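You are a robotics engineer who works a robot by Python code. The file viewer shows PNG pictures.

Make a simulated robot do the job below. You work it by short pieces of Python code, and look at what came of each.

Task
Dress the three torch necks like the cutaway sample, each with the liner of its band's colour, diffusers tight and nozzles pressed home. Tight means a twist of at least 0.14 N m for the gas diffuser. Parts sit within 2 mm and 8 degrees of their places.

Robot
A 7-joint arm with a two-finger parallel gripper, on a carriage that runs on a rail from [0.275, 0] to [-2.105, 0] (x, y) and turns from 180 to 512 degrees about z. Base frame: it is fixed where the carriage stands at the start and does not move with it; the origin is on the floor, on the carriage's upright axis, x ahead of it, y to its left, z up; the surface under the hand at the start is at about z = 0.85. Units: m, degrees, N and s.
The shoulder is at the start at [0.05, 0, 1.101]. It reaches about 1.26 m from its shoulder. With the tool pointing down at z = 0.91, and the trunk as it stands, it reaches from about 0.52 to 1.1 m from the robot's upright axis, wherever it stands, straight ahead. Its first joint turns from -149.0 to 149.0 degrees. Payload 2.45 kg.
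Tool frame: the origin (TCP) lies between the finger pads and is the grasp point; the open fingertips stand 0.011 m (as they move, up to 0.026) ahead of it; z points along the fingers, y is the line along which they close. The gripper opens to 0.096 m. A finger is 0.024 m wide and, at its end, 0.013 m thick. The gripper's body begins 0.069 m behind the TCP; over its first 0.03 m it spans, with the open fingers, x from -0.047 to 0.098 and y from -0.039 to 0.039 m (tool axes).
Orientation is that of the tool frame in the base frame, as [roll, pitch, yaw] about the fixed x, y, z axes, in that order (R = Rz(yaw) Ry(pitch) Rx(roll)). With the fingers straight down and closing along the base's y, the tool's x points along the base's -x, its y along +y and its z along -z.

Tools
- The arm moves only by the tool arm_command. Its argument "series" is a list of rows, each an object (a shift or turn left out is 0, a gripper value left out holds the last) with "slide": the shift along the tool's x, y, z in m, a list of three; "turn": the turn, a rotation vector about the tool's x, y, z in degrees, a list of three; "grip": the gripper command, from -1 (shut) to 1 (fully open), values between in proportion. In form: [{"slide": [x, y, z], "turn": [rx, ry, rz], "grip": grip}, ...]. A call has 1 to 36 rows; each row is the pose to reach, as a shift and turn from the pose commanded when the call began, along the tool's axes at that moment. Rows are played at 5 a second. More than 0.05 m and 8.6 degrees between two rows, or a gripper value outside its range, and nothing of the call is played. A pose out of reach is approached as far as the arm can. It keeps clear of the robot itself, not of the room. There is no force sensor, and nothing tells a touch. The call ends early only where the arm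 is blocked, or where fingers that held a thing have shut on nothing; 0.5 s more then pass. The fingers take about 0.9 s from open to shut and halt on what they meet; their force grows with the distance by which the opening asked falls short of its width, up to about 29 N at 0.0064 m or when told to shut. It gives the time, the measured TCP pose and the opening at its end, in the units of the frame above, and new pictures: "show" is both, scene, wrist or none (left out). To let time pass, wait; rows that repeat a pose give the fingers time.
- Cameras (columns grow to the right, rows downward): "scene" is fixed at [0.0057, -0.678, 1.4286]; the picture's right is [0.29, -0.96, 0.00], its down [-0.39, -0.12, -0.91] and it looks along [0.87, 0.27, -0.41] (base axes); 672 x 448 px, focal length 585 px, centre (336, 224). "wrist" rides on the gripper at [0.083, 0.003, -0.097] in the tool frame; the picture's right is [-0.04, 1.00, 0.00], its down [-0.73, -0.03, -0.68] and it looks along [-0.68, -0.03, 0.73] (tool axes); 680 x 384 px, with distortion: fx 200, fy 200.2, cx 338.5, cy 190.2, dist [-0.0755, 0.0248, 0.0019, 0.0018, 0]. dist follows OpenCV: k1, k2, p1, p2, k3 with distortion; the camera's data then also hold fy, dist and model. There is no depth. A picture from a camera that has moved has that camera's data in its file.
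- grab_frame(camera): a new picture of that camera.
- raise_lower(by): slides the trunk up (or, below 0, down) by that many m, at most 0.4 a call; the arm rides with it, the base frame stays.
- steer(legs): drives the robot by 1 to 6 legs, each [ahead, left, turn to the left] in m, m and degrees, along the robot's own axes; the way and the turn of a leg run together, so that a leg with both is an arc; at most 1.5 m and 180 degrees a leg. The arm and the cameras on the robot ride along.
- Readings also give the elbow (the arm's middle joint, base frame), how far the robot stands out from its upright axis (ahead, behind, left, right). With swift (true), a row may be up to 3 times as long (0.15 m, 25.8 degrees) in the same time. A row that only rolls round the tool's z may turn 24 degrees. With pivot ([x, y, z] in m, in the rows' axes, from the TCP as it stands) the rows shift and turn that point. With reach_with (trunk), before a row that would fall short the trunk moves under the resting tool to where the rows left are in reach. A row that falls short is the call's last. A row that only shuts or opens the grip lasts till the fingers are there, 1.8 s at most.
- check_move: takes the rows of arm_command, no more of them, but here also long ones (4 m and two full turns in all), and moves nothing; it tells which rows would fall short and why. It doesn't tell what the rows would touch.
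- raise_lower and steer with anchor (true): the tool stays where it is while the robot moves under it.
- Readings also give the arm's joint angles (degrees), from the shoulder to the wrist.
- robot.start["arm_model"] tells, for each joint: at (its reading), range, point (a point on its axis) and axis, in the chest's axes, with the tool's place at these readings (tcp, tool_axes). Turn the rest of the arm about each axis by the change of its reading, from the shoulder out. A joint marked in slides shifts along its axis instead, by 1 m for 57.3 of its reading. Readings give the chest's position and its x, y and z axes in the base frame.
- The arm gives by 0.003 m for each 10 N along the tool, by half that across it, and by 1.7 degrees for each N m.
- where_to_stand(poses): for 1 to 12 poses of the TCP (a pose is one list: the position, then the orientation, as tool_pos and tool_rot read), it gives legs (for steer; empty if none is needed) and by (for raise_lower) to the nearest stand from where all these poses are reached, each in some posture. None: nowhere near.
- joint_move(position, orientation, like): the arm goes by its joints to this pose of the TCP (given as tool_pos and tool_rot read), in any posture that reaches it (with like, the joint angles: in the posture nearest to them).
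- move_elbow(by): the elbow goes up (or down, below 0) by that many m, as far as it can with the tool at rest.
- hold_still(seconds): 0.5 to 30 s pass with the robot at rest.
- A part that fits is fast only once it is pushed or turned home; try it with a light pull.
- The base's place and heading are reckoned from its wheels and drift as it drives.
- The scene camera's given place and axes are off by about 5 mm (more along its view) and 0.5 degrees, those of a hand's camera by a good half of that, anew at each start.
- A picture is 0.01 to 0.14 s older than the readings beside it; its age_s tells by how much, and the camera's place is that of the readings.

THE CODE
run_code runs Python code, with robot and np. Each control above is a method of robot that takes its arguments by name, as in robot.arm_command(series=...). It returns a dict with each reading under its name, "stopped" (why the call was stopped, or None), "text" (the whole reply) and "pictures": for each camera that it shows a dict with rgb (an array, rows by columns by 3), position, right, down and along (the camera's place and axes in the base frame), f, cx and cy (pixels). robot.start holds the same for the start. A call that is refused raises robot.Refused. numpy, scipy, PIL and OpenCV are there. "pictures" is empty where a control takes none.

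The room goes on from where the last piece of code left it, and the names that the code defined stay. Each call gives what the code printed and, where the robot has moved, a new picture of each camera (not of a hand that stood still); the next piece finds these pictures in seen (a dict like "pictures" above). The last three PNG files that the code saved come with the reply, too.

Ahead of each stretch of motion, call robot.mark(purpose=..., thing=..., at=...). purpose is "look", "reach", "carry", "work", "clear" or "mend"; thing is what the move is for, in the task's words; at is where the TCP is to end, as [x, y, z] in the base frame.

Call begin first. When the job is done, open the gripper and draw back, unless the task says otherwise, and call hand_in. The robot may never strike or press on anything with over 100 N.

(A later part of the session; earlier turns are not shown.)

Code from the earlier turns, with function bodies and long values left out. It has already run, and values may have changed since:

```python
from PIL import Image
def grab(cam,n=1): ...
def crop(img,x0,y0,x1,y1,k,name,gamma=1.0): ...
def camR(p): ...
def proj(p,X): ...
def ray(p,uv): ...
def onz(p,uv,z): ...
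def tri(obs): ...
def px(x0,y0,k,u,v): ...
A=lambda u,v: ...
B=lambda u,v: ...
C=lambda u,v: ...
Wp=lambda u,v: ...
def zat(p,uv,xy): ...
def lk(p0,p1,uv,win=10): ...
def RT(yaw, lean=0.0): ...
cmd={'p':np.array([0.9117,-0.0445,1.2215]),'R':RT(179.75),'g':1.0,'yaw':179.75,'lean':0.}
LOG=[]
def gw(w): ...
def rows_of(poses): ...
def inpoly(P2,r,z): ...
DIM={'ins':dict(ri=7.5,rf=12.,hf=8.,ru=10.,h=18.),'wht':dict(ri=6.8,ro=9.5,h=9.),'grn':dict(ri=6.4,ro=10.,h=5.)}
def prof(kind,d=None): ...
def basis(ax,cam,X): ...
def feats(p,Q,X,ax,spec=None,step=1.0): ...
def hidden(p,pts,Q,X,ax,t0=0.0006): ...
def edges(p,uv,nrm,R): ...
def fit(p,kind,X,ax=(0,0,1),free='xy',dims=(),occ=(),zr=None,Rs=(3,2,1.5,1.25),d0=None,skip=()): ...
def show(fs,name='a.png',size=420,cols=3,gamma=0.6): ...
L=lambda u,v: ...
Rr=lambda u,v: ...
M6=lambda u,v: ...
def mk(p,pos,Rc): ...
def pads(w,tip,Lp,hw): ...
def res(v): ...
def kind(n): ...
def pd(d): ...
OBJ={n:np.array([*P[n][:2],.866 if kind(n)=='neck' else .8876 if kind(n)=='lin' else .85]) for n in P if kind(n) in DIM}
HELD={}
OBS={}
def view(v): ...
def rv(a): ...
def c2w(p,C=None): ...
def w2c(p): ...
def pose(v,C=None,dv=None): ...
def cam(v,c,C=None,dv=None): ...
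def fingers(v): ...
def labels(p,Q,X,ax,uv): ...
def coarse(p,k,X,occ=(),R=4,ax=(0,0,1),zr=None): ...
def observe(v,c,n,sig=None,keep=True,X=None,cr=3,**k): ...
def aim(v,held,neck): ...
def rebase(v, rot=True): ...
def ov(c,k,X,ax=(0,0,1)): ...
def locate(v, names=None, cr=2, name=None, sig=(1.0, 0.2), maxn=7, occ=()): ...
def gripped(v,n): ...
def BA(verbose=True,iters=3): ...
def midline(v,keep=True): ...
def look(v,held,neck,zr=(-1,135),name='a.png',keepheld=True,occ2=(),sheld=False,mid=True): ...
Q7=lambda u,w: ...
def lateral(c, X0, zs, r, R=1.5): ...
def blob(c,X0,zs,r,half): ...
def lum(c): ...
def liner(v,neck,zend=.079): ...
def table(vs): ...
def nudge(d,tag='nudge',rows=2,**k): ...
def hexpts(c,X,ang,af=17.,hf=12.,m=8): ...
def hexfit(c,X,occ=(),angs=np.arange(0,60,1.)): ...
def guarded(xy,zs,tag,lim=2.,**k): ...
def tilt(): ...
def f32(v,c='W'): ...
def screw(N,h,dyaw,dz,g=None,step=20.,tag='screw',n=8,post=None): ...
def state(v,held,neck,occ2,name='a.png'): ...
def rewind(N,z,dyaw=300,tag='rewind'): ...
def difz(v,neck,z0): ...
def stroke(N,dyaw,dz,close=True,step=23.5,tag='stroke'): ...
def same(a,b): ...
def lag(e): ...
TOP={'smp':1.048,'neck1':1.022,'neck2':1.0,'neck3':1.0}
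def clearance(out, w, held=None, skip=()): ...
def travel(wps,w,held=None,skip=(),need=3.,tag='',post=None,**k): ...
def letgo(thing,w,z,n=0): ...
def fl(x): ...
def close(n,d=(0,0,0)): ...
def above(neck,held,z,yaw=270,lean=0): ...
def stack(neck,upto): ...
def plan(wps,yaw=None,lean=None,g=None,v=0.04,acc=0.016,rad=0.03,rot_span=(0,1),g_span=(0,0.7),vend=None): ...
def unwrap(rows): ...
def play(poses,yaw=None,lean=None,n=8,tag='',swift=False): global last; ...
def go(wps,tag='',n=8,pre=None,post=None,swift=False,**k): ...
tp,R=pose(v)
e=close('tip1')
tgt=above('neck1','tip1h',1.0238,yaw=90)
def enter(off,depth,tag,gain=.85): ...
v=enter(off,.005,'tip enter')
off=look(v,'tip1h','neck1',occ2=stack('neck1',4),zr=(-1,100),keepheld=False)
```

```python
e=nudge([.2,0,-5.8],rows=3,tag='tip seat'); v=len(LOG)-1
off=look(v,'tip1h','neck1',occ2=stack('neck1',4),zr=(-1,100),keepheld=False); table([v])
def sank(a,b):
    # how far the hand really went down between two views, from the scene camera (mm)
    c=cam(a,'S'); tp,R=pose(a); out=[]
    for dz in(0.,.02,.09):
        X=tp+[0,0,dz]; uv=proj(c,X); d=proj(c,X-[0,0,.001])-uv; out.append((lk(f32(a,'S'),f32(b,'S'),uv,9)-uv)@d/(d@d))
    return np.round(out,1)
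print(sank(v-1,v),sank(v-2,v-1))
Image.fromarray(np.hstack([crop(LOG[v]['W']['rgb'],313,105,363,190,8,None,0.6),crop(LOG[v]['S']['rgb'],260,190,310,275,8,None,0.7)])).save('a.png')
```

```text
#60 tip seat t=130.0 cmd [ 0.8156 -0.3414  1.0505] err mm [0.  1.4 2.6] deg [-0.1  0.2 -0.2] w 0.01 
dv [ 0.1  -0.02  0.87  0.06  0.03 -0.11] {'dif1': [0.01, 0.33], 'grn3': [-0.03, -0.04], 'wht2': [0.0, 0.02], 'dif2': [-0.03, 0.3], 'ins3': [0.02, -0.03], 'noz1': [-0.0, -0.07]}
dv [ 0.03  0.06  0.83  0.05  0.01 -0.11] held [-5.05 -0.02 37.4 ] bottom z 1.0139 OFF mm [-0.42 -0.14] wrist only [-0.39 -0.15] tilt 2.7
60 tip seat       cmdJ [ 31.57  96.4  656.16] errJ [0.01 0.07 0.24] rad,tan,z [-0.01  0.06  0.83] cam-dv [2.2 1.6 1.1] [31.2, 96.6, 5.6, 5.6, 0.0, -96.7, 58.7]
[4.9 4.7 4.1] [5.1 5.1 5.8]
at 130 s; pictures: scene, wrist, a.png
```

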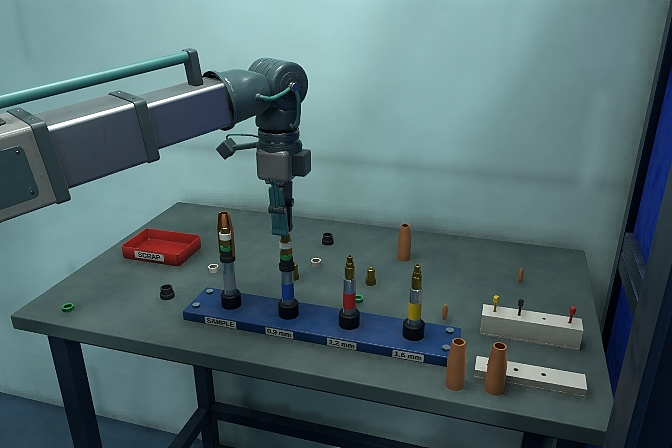

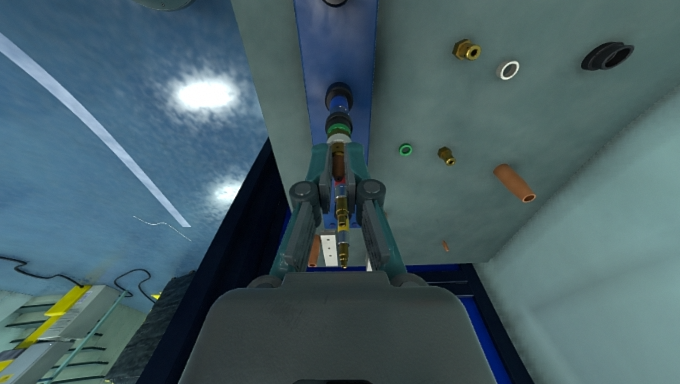

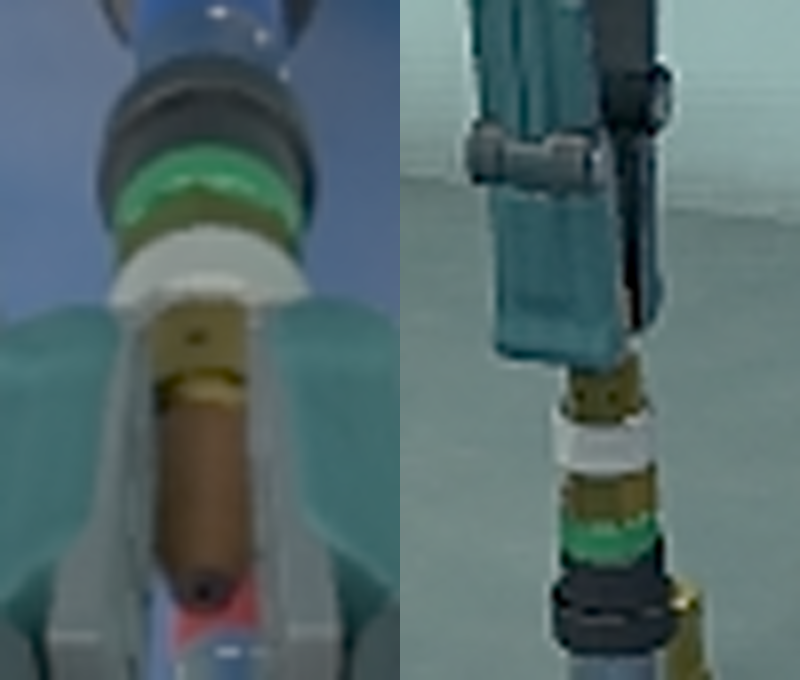

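```python
for k in [k for k in OBS if k[0] in(60,)]: OBS.pop(k)
letgo('contact tip',.026,1.09); TOP['neck1']=1.045
T=OBJ['noz1'].copy(); robot.mark(purpose='reach',thing='nozzle',at=fl([*T[:2],.897]))
p=cmd['p']
v=travel([[*p[:2],1.092],[1.06,-.465,1.04],[*T[:2],.985],[*T[:2],.897]],.044,skip=('neck1','noz1'),rad=[.02,.06,.03],g=gw(.044),tag='pre noz1')
locate(v,cr=3,name='a.png'); tp,R=pose(v); f=observe(v,'W','noz1',cr=2,dims=['ri','r0','r1','h'],keep=False); print(R.T@(f['X']-tp)*1e3, pd(f['d'])); show([f],'c.png')
crop(LOG[v]['S']['rgb'],205,200,315,310,8,'b.png',0.6);
```

```text
#61 let go t=130.8 cmd [ 0.8156 -0.3414  1.0505] err mm [-1.7  1.1  0.3] deg [-0.1  0.2 -0.2] w 0.0255 
17 rows, gaps [(7.4, 'neck1', 'finger'), (23.0, 'noz1', 'finger'), (78.8, 'neck2', 'finger'), (79.9, 'smp', 'link')]
#62 pre noz1 t=134.7 cmd [ 1.1218 -0.4921  0.897 ] err mm [-0.1  1.6 -1.7] deg [-0.1  0.2 -0.2] w 0.0438 
dv [ 0.66  1.02 -0.67  0.15  0.02 -0.06] {'noz1': [0.02, -0.09], 'dif2': [0.03, 0.18], 'tip2': [0.0, -0.0], 'noz3': [-0.02, -0.03]}
[-1.4174 -0.766  45.9922] {'ri': 7.38, 'r0': 13.97, 'h0': 44.0, 'r1': 9.53, 'h': 77.65}
at 135 s; pictures: scene, wrist, a.png, c.png, b.png
```

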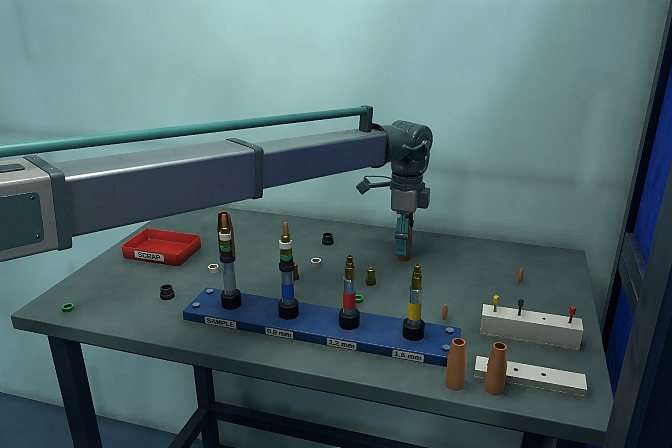

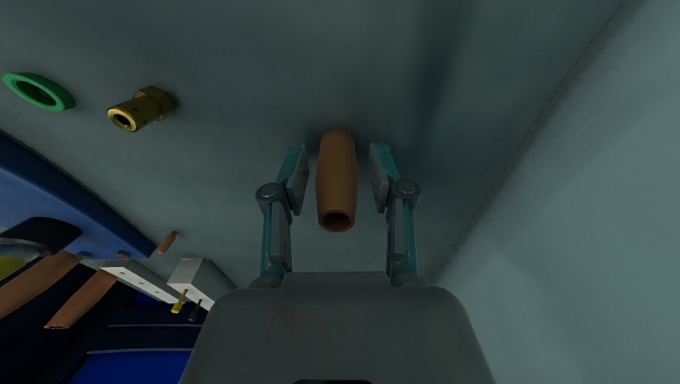

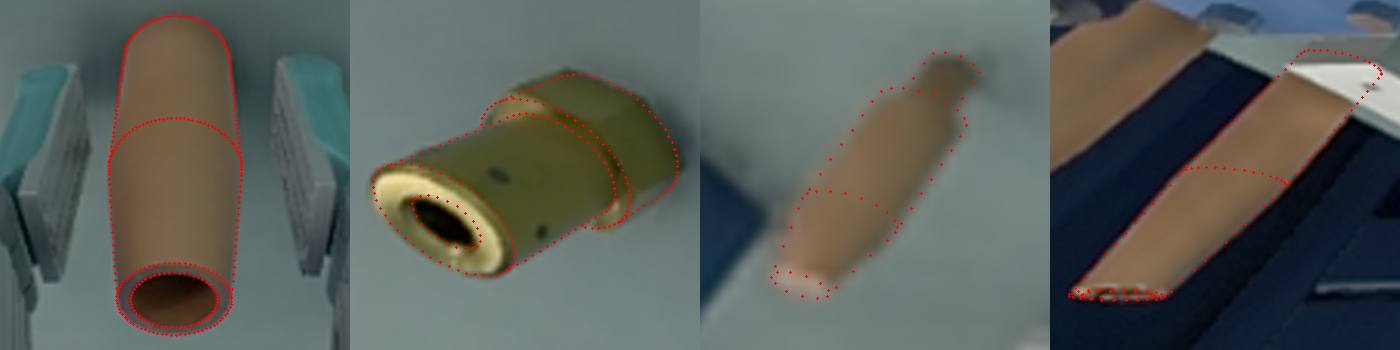

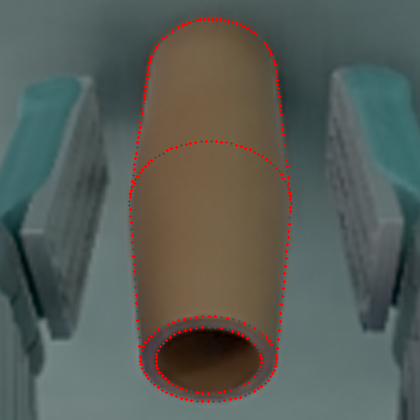

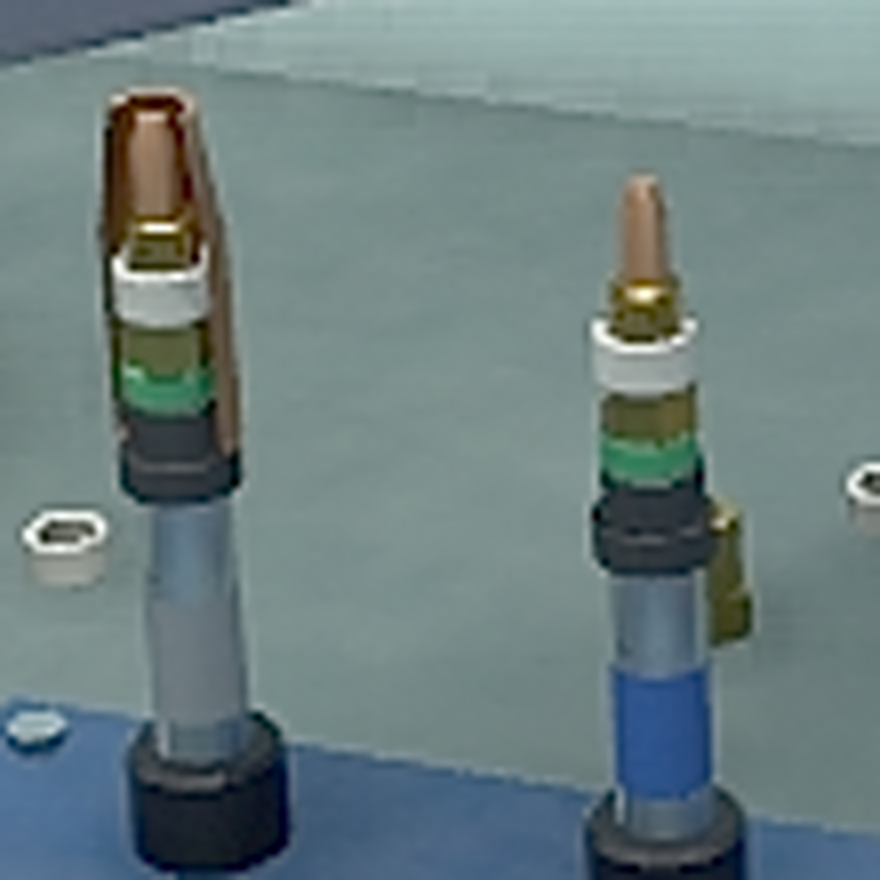

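```python
DIM['noz']=dict(ri=7.4,r0=14.,h0=44.,r1=9.55,h=77.7)
e=close('noz1',(-.6,-1.1,0)); assert .025<e['w']<.03
tgt=above('neck1','noz1h',1.0142,yaw=90)-[.0007,0,0]; robot.mark(purpose='carry',thing='nozzle',at=fl([*tgt[:2],1.015]))
v=travel([[*cmd['p'][:2],.98],[.88,-.375,1.118],[*tgt[:2],1.118],[*tgt[:2],1.0985]],.028,'noz1h',skip=('neck1',),rad=[.06,.04,.016],tag='noz over n1',acc=.014)
off=look(v,'noz1h','neck1',occ2=stack('neck1',5),zr=(-1,100),sheld=True); table([v])
Image.fromarray(np.hstack([crop(LOG[v]['W']['rgb'],308,85,368,240,6,None,0.6),crop(LOG[v]['S']['rgb'],255,140,315,295,6,None,0.7)])).save('c.png')
```

```text
#63 grip noz1 t=135.6 cmd [ 1.1212 -0.4932  0.897 ] err mm [-0.1  1.9 -0.9] deg [-0.1  0.2 -0.2] w 0.0278 
dv [ 0.34  0.86 -0.44  0.03 -0.05 -0.05] {'dif2': [-0.01, 0.01], 'tip2': [0.02, -0.47], 'noz3': [-0.0, 0.01]}
noz1h [-0.26 -0.06 46.11] rms 0.2
16 rows, gaps [(23.6, 'neck1', 'held'), (82.5, 'smp', 'held'), (88.9, 'dif2', 'link'), (95.9, 'neck2', 'held')]
#64 noz over n1 t=139.2 cmd [ 0.8156 -0.3462  1.0985] err mm [-1.3  1.7 -0.8] deg [-0.1  0.2 -0.2] w 0.0278 
dv [-0.48  0.04 -0.67 -0.    0.18 -0.12] {'dif1': [0.07, 0.14], 'grn3': [0.01, -0.11], 'wht2': [-0.05, -0.11], 'dif2': [-0.0, 0.18], 'ins3': [0.01, 0.0]}
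dv [-0.84  0.23 -0.78 -0.03  0.1  -0.13] held [-0.37  0.03 46.12] bottom z 1.0516 OFF mm [-1.24 -0.06] wrist only [-1.24  0.18] tilt -1.4
64 noz over n1    cmdJ [ 31.93 100.48 665.74] errJ [-0.   -0.06 -0.71] rad,tan,z [-0.84 -0.25 -0.78] cam-dv [ 0.   1.8 -0.3] [31.6, 100.5, 5.8, 5.8, -0.1, -100.6, 58.3]
at 139 s; pictures: scene, wrist, b.png, a.png, c.png
```

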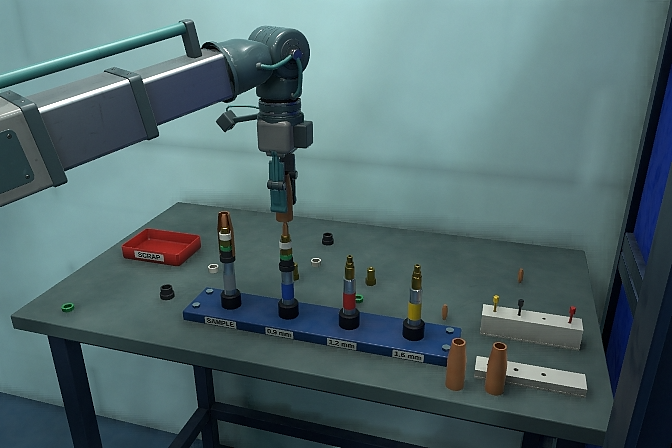

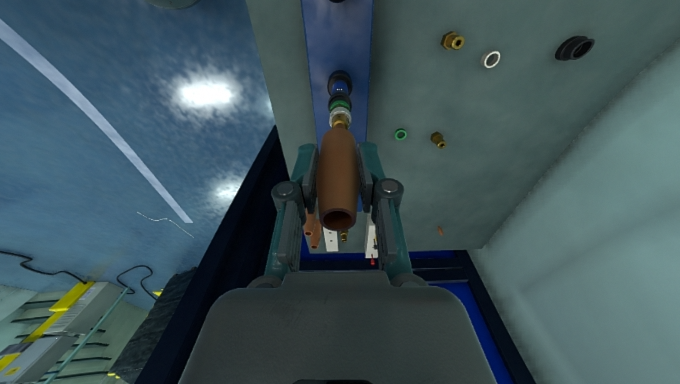

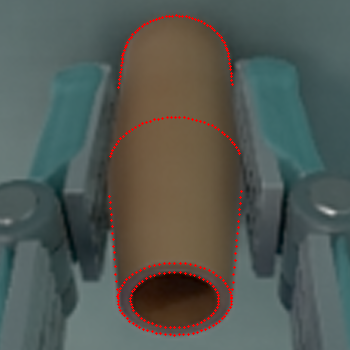

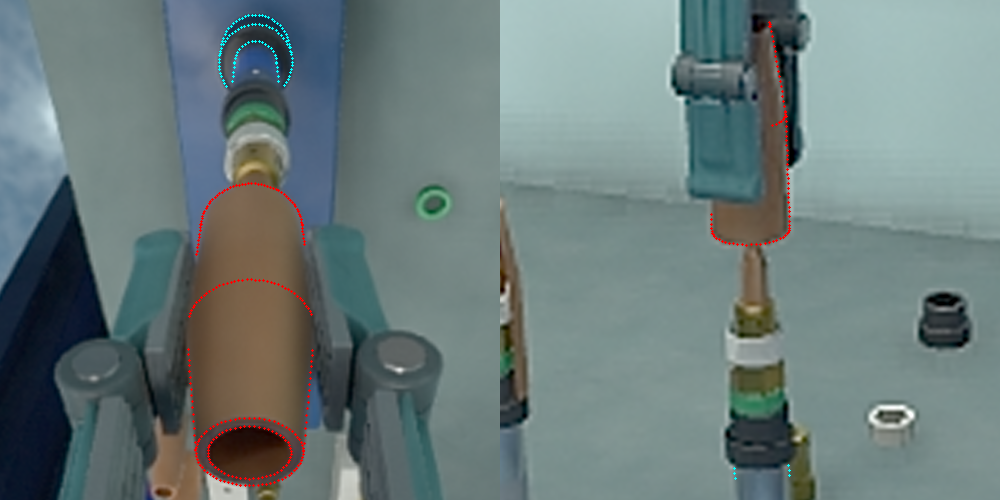

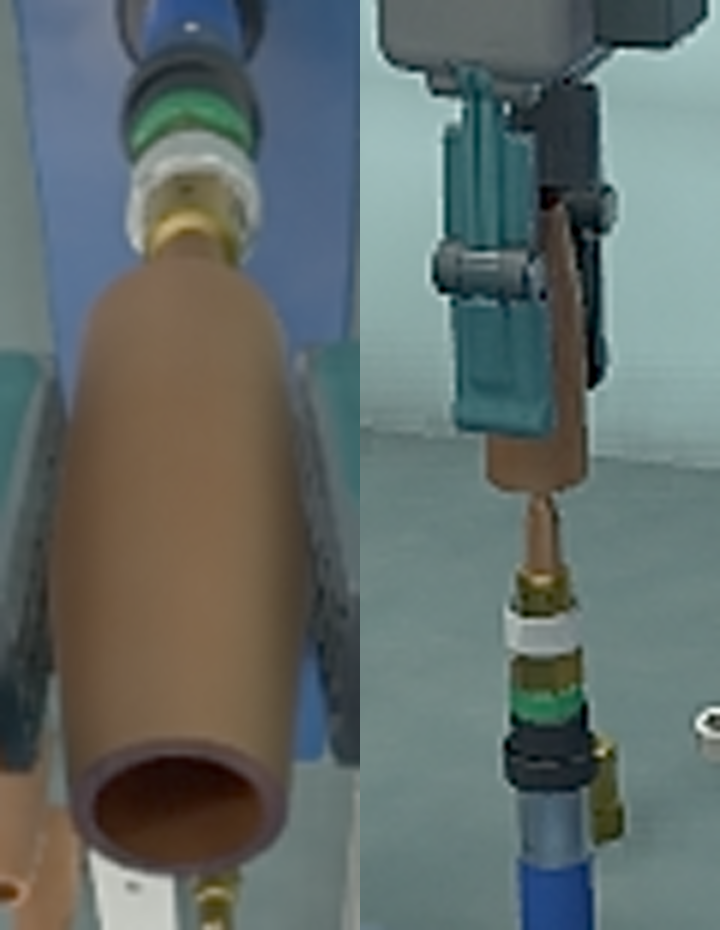

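```python
N=OBJ['neck1']; hz=HELD['noz1h'][2]
f=fit(cam(64,'W'),'wht',[*N[:2],1.001],occ=[('dif',[*N[:2],.989])],Rs=(1.25,1)); print('white ring off',(f['X']-N)[:2]*1e3)
e=go([[cmd['p'][0]+.0007,cmd['p'][1],1.0137+hz]],acc=.007,v=.015,tag='noz near'); v=len(LOG)-1
off=look(v,'noz1h','neck1',occ2=stack('neck1',5),zr=(-1,100),sheld=True); table([v])
```

```text
white ring off [0.2849 1.0904]
#65 noz near t=140.9 cmd [ 0.8163 -0.3462  1.0598] err mm [-1.   1.6  0.7] deg [-0.1  0.2 -0.2] w 0.0278 
dv [-0.63 -0.24  0.21 -0.01  0.04 -0.07] {'dif1': [0.06, 0.24], 'grn3': [-0.02, -0.09], 'wht2': [-0.07, -0.08], 'dif2': [-0.0, 0.07], 'ins3': [0.03, 0.02]}
dv [-0.73  0.11  0.42 -0.06  0.05 -0.1 ] held [-0.44  0.01 46.21] bottom z 1.0140 OFF mm [-0.44 -0.27] wrist only [-0.44 -0.03] tilt -0.9
65 noz near       cmdJ [ 31.89  97.17 660.39] errJ [ 0.    0.04 -0.56] rad,tan,z [-0.67 -0.29  0.42] cam-dv [ 1.8  0.7 -0.2] [31.5, 97.3, 5.7, 5.7, -0.1, -97.4, 58.4]
at 141 s; pictures: scene, wrist, a.png
```

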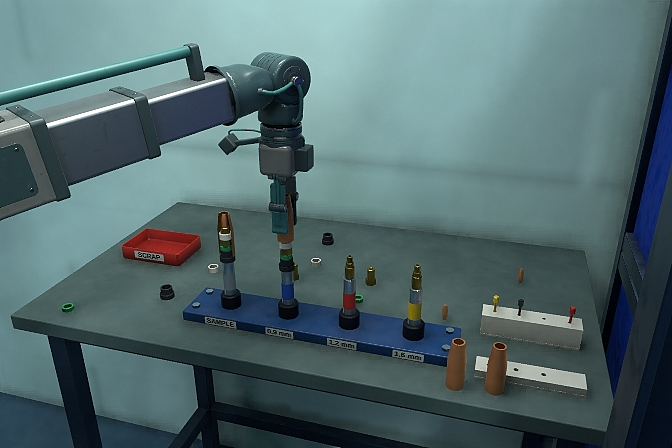

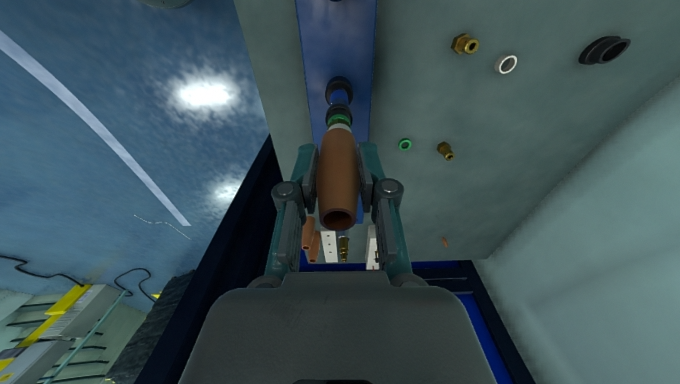

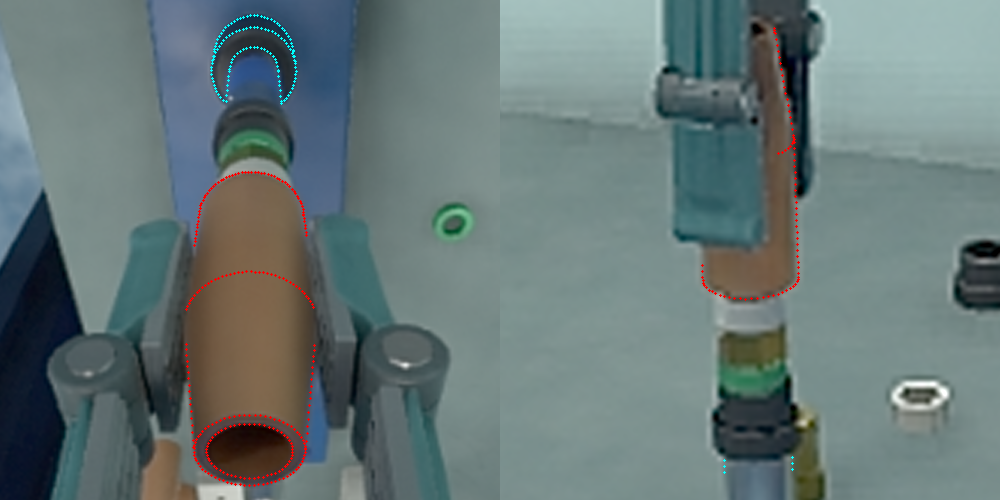

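```python
v=enter(off-[.00015,.00025],.007,'noz enter'); print(sank(v-1,v))
if tilt()<2:
    v=guarded(cmd['p'][:2]-[.0001,.0002],[.9835+hz],'noz down')
off=look(v,'noz1h','neck1',occ2=stack('neck1',5),zr=(-1,100),keepheld=False); table([v])
```

```text
#66 noz enter t=142.2 cmd [ 0.8168 -0.3457  1.0528] err mm [-0.3  1.3  1.6] deg [-0.1  0.2 -0.2] w 0.0278 
  load -0.9
[6.5 6.6 7.5]
#67 noz down t=144.1 cmd [ 0.8167 -0.3459  1.0296] err mm [-1.   2.   0.4] deg [-0.1  0.2 -0.2] w 0.0278 
  load -0.9
dv [-0.01  0.03 -0.64  0.02  0.07 -0.11] {'dif1': [0.01, 0.09], 'grn3': [0.03, -0.1], 'wht2': [-0.01, -0.06], 'dif2': [-0.06, 0.15]}
dv [-0.19  0.1  -0.68  0.02  0.04 -0.12] held [-0.44  0.01 46.21] bottom z 0.9827 OFF mm [0.47 0.04] wrist only [0.43 0.25] tilt -0.9
67 noz down       cmdJ [ 31.86  94.56 657.52] errJ [ 0.   -0.06 -0.09] rad,tan,z [-0.21 -0.02 -0.68] cam-dv [0.1 0.7 0.4] [31.5, 94.6, 5.6, 5.6, -0.1, -94.7, 58.4]
at 144 s; pictures: scene, wrist, a.png
```

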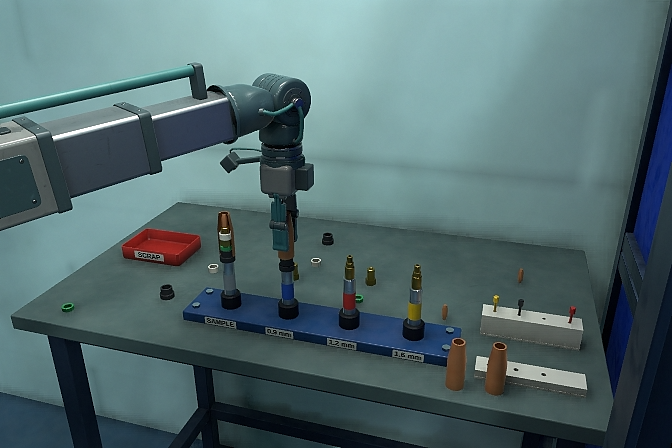

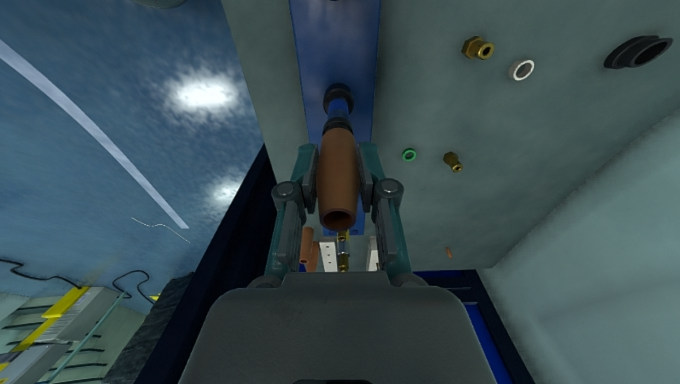

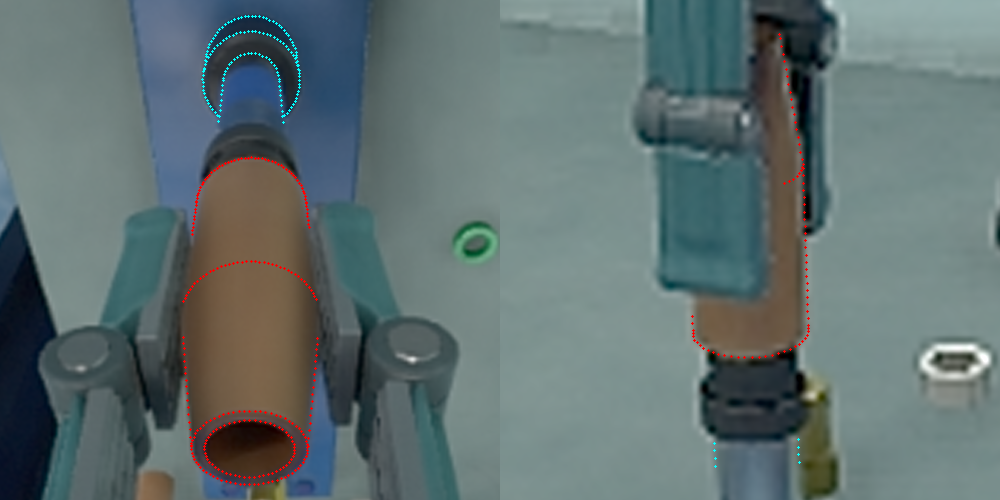

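```python
robot.mark(purpose='work',thing='nozzle',at=fl([*cmd['p'][:2],.969+hz]))
v0=v; v=enter(off,.007,'noz on sleeve'); print(sank(v-1,v))
if tilt()<3:
    e=nudge([0,0,-9],rows=4,tag='noz press'); v=len(LOG)-1; print(sank(v-1,v))
off=look(v,'noz1h','neck1',occ2=stack('neck1',5),zr=(-1,100),keepheld=False); table([v])
```

```text
#68 noz on sleeve t=145.2 cmd [ 0.8163 -0.346   1.0226] err mm [-0.4  1.2  0.7] deg [-0.1  0.2 -0.2] w 0.0278 
  load -0.9
[6.7 6.7 6.1]
#69 noz press t=146.3 cmd [ 0.8163 -0.346   1.0136] err mm [-0.6  1.   3.1] deg [-0.1  0.1 -0.2] w 0.0278 
[6.9 6.7 7.1]
dv [-0.11 -0.16  1.93 -0.05 -0.14 -0.13] {'dif1': [-0.0, 0.35], 'grn3': [-0.04, 0.01], 'wht2': [0.03, -0.06], 'dif2': [-0.05, 0.21]}
dv [-0.34 -0.03  1.95 -0.09 -0.18 -0.11] held [-0.44  0.01 46.2 ] bottom z 0.9693 OFF mm [ 0.08 -0.24] wrist only [-0.28 -0.11] tilt 2.2
69 noz press      cmdJ [ 31.88  93.16 656.12] errJ [ 0.02  0.18 -0.91] rad,tan,z [-0.27 -0.21  1.95] cam-dv [1.6 1.3 0.6] [31.5, 93.4, 5.6, 5.6, -0.1, -93.5, 58.4]
at 146 s; pictures: scene, wrist, a.png
```

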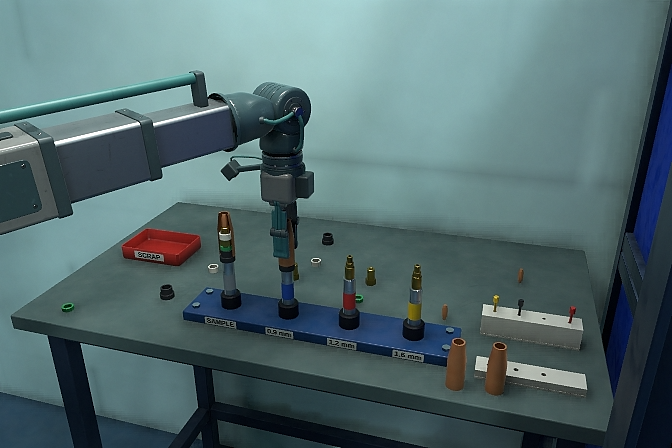

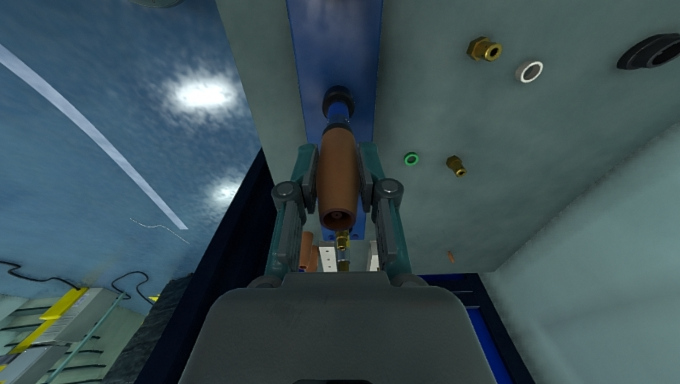

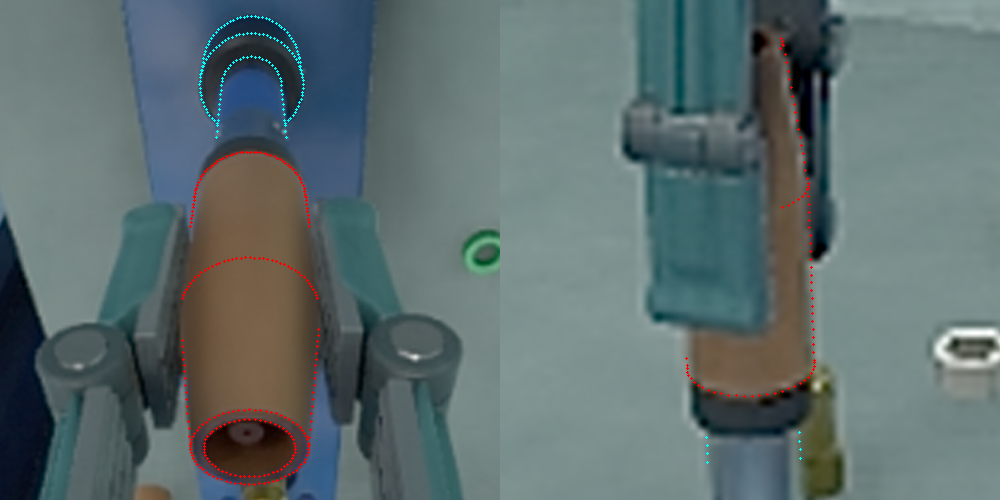

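```python
e=nudge([0,0,-6],rows=3,tag='noz home'); v=len(LOG)-1; print(sank(v-1,v),tilt())
print([np.round(lk(f32(v-1),f32(v),np.array(uv),7)-uv,2).tolist() for uv in[(338,98),(338,130),(338,221)]])
Image.fromarray(np.hstack([crop(LOG[i]['S']['rgb'],265,235,310,295,12,None,0.7) for i in(v-1,v)])).save('a.png')
```

```text
#70 noz home t=147.1 cmd [ 0.8163 -0.346   1.0076] err mm [-1.4  0.3  9.9] deg [-0.1 -0.1 -0.3] w 0.0278 
[1.1 1.2 1.3] 10.3
[[0.14, 0.32], [0.19, 0.17], [0.67, 1.27]]
at 147 s; pictures: scene, wrist, a.png
```

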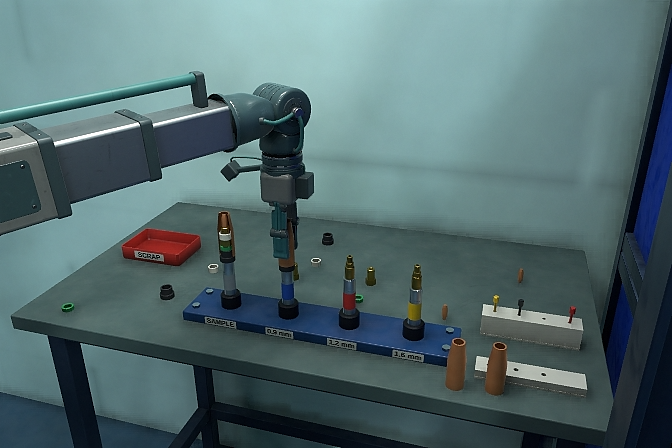

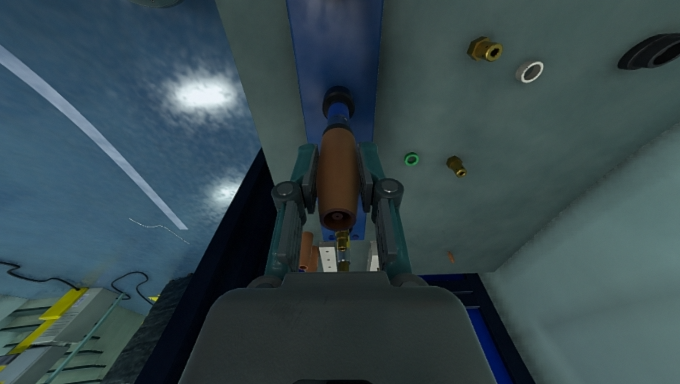

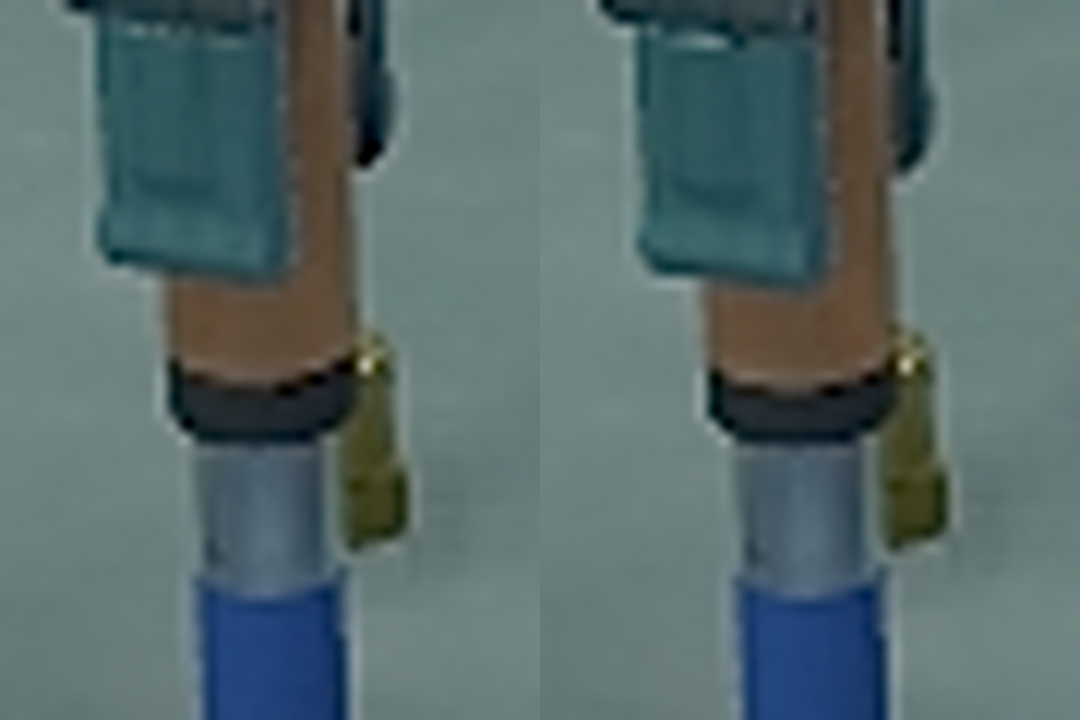

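```python
e=nudge([0,0,8.8],rows=4,tag='light pull'); v=len(LOG)-1; print(sank(v-1,v),tilt())
print([np.round(lk(f32(v-1),f32(v),np.array(uv),7)-uv,2).tolist() for uv in[(338,98),(338,130),(338,221)]])
Image.fromarray(np.hstack([crop(LOG[i]['S']['rgb'],265,235,310,295,10,None,0.7) for i in(v-1,v)])).save('a.png')
```

```text
#71 light pull t=148.1 cmd [ 0.8163 -0.346   1.0164] err mm [-1.4  0.2  0.9] deg [-0.  -0.1 -0.3] w 0.0278 
[0.3 0.2 0.4] 1.0
[[-0.06, 0.0], [0.08, 0.09], [0.08, 0.21]]
at 148 s; pictures: scene, wrist, a.png
```

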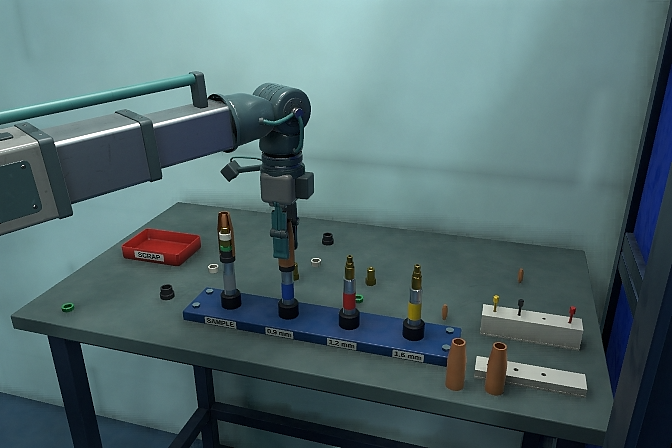

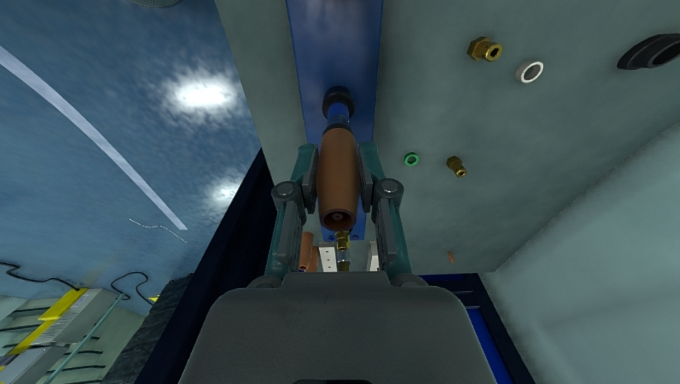

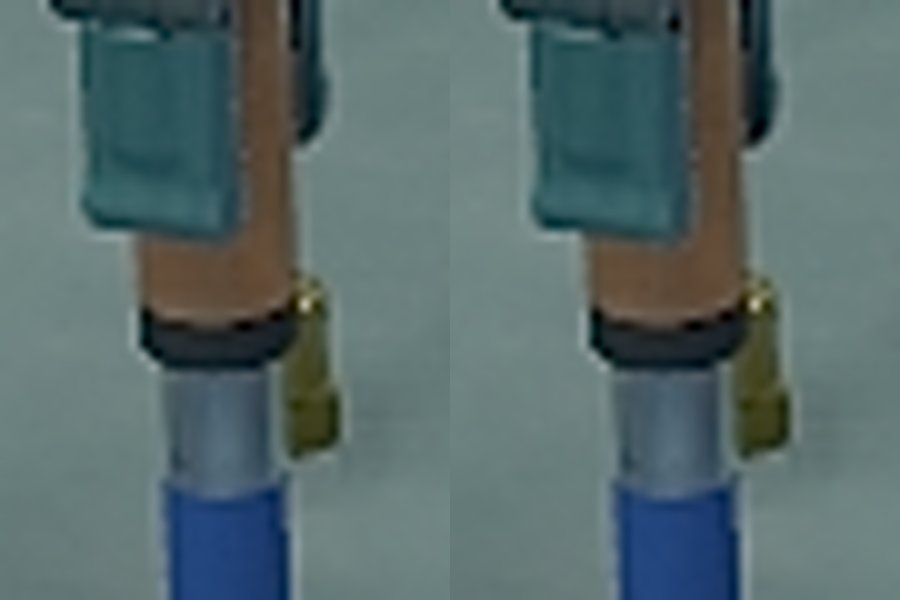

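```python
e=nudge([0,0,2.5],rows=2,tag='light pull'); v=len(LOG)-1; print(sank(v-1,v),tilt())
print([np.round(lk(f32(v-1),f32(v),np.array(uv),7)-uv,2).tolist() for uv in[(338,98),(338,130),(338,221)]])
Image.fromarray(np.hstack([crop(LOG[i]['S']['rgb'],265,235,310,295,10,None,0.7) for i in(v-1,v)])).save('a.png')
```

```text
#72 light pull t=148.8 cmd [ 0.8163 -0.346   1.0189] err mm [-1.4  0.2 -1.5] deg [ 0.2 -0.  -0.3] w 0.0278 
[-0.  -0.  -0.3] -4.0
[[0.13, 0.19], [0.0, 0.04], [-0.07, -0.12]]
at 149 s; pictures: scene, wrist, a.png
```

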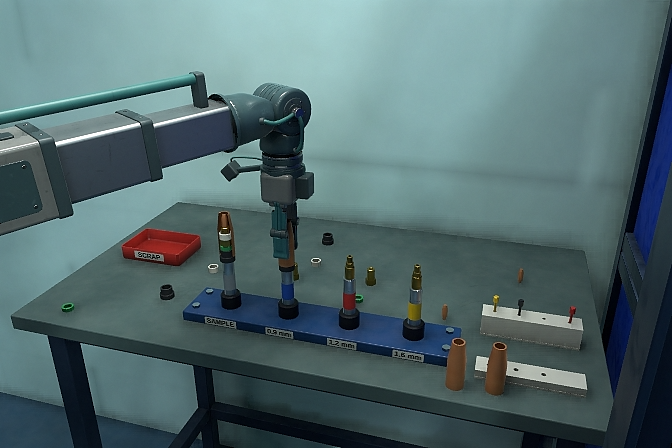

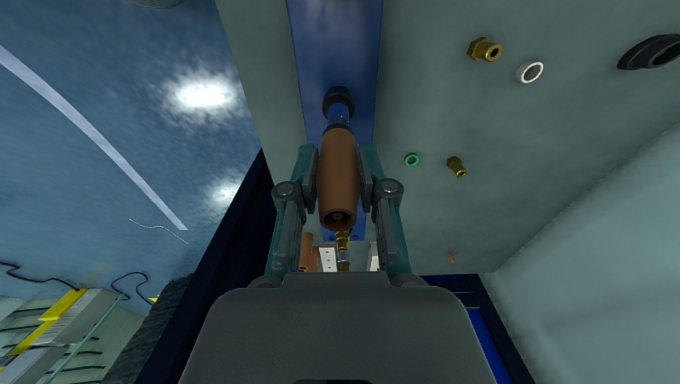

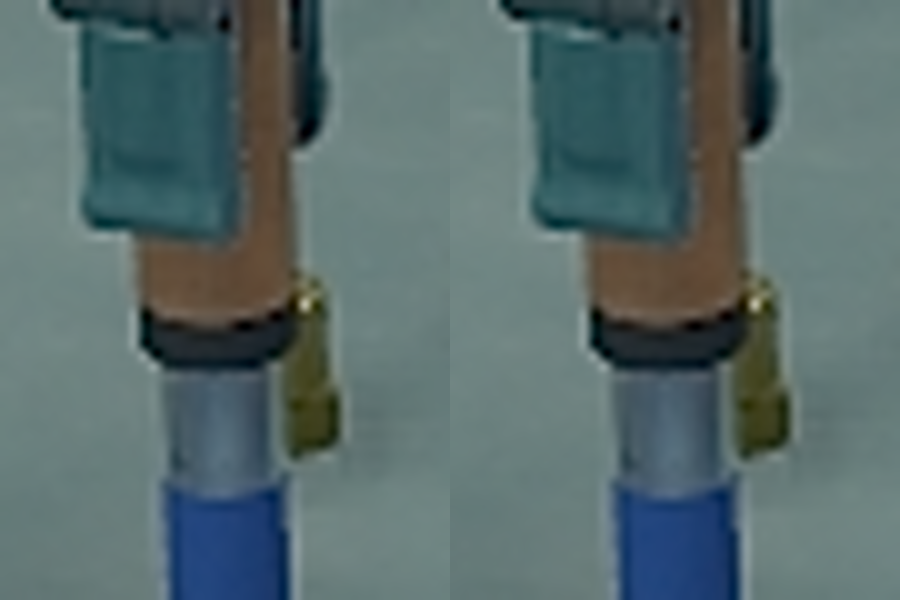

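```python
for k in [k for k in OBS if k[0] in(69,23,8,4)]: OBS.pop(k)
letgo('nozzle',.043,1.1); TOP['neck1']=1.048
T=OBJ['ins2'].copy(); robot.mark(purpose='reach',thing='insulator',at=fl([*T[:2],.8885]))
p=cmd['p']
v=travel([[*p[:2],1.104],[.828,-.17,1.104],[*T[:2],1.0],[*T[:2],.8885]],.043,skip=('neck1','ins2'),rad=[.03,.05,.05],tag='pre ins2')
def at(v,n,cr=3):
    locate(v,cr=cr,name='a.png'); tp,R=pose(v); f=observe(v,'W',n,cr=2,keep=False); d=f['X']-tp; print('part in tool',np.round(R.T@d*1e3,2),'world',np.round(d*1e3,2)); return d*1e3
d=at(v,'ins2')
c=cam(v,'S'); N=OBJ['neck1']; f=fit(c,'noz',[*N[:2],.9685],free='yz',Rs=(1.5,1,1)); print('nozzle 1',f['X']-[*N[:2],0]); show([f],'b.png')
```

```text
#73 let go t=149.6 cmd [ 0.8163 -0.346   1.0189] err mm [-1.7 -1.1  0.8] deg [ 0.2  0.1 -0.3] w 0.0429 
17 rows, gaps [(14.5, 'neck1', 'finger'), (28.3, 'smp', 'finger'), (62.1, 'plate', 'finger'), (72.2, 'tray', 'link')]
#74 pre ins2 t=153.5 cmd [ 0.8342 -0.0909  0.8885] err mm [ 0.4  1.8 -1.3] deg [ 0.2  0.1 -0.3] w 0.0429 
dv [-0.98 -0.15  1.07  0.16  0.34 -0.02] {'ins2': [-0.03, 0.41], 'wht1': [0.11, -0.17], 'ins3': [-0.05, -0.01]}
part in tool [ 0.72  0.78 39.25] world [  0.52   0.82 -39.26]
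nozzle 1 [ 0.     -0.0001  0.9693]
at 153 s; pictures: scene, wrist, a.png, b.png
```

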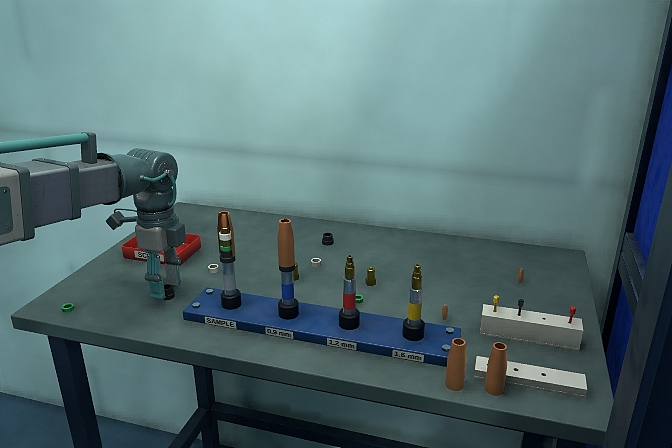

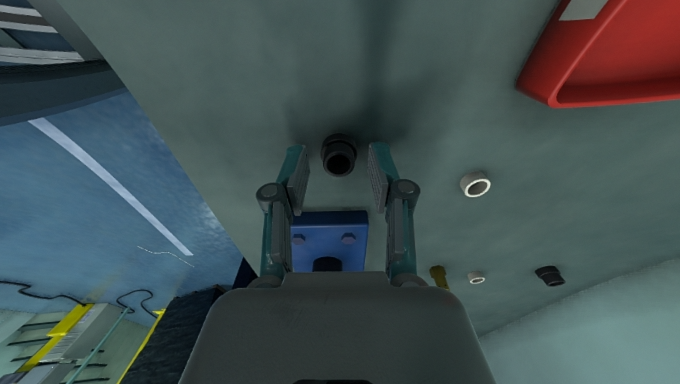

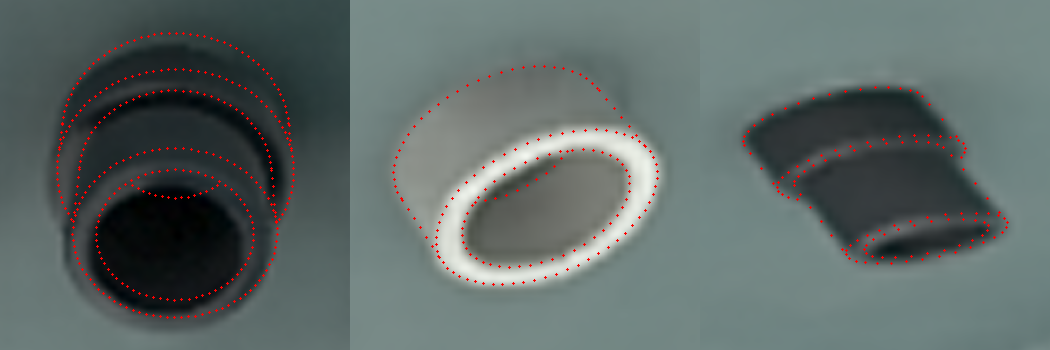

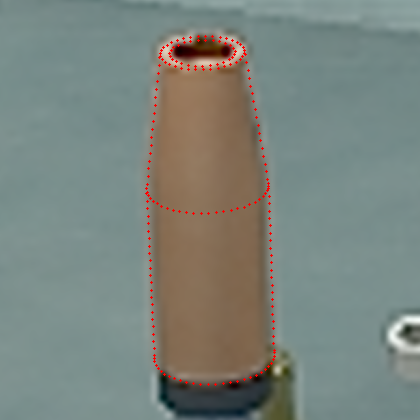

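```python
def score(f):
    d=np.linalg.norm(f['tg']-f['uv'],axis=1); return float((f['w']**.7*np.exp(-.5*(d/.3)**2)).mean())
def observe(v,c,n,sig=None,keep=True,X=None,cr=3,**k):
    p=cam(v,c); tp,R=pose(v)
    if X is None: X=tp+R@HELD[n] if n in HELD else OBJ[n]
    occ=[fingers(v)]+list(k.pop('occ',[])); k.setdefault('Rs',(1.25,1,1)); Xs=[np.array(X,float)]
    if cr:
        Xc=coarse(p,kind(n),X,occ,cr); Xs.append(Xc)
        if kind(n) in('ins','grn') and np.linalg.norm(X-p['position'])<.25: Xs+=[onz(p,proj(p,Xc)+d,Xc[2]) for d in[(0,1.3),(0,-1.3),(1,0),(-1,0),(-1,1.3),(1,1.3)]]
    f=max([fit(p,kind(n),Y,occ=occ,**k) for Y in Xs],key=score)
    if keep: OBS[(v,c,n)]=dict(zc=f['zc'],uv=f['c'],sig=np.array(sig or ((.1,.2) if c=='W' else (.12,.25))))
    return f
d=at(74,'ins2')
```

```text
dv [-0.16  0.06 -0.45  0.15  0.13 -0.16] {'ins2': [-0.0, -0.05], 'wht1': [-0.01, 0.08], 'ins3': [0.0, -0.06]}
part in tool [-0.2   0.33 37.73] world [  0.22  -0.11 -37.73]
at 153 s; pictures: a.png
```

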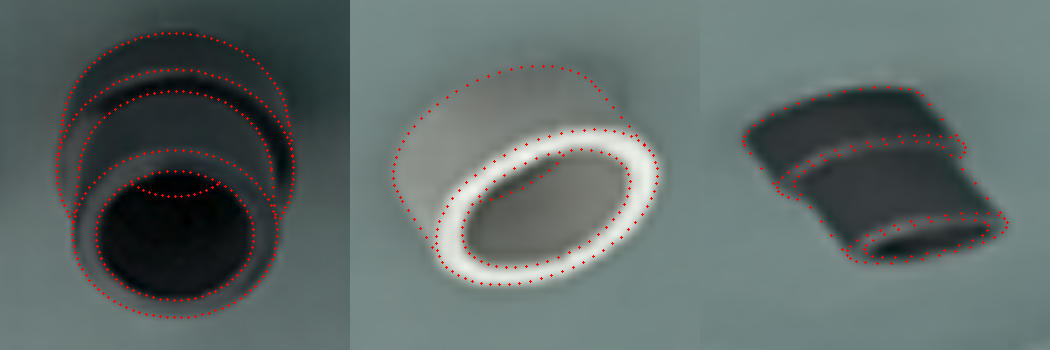

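```python
e=close('ins2'); assert .019<e['w']<.024
cmd['R']=rv([.1,.08,-.1])@cmd['R']
tgt=above('neck2','ins2h',1.003,yaw=90); robot.mark(purpose='carry',thing='insulator',at=fl([*tgt[:2],.997]))
v=travel([[*cmd['p'][:2],1.0],[.83,-.17,1.108],[*tgt[:2],1.108],tgt],.022,'ins2h',skip=('neck2',),rad=[.05,.05,.05],tag='ins hover n2')
off=look(v,'ins2h','neck2',sheld=True); table([v])
```

```text
#75 grip ins2 t=154.4 cmd [ 0.8342 -0.0909  0.8885] err mm [ 0.4  1.7 -1.1] deg [ 0.2  0.1 -0.3] w 0.022 
dv [-0.04 -0.12 -0.37  0.09  0.12 -0.16] {'wht1': [0.01, 0.01], 'ins3': [-0.01, -0.03]}
ins2h [-0.18 -0.08 37.81] rms 0.36
19 rows, gaps [(20.0, 'smp', 'held'), (22.2, 'neck1', 'held'), (47.0, 'neck2', 'held'), (60.6, 'plate', 'held')]
#76 ins hover n2 t=158.6 cmd [ 0.8164 -0.4566  1.0408] err mm [-2.8  0.6  0.3] deg [ 0.2  0.1 -0.3] w 0.022 
dv [-0.39 -0.63  0.43 -0.02  0.02 -0.16] {'grn3': [-0.03, -0.03], 'dif2': [0.05, 0.22], 'tip3': [-0.02, -0.36]}
dv [-0.55 -0.94  0.47  0.07 -0.01 -0.15] held [ 0.12 -0.07 37.52] bottom z 1.0038 OFF mm [-0.45 -0.93] wrist only [-0.45 -0.94] tilt 0.0
76 ins hover n2   cmdJ [ 39.37  95.03 722.53] errJ [0.1  0.04 0.37] rad,tan,z [ 0.17 -1.08  0.47] cam-dv [0.2 0.6 0.8] [39.2, 95.1, 7.5, 7.5, 0.0, -95.2, 50.8]
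at 159 s; pictures: scene, wrist, b.png, a.png
```

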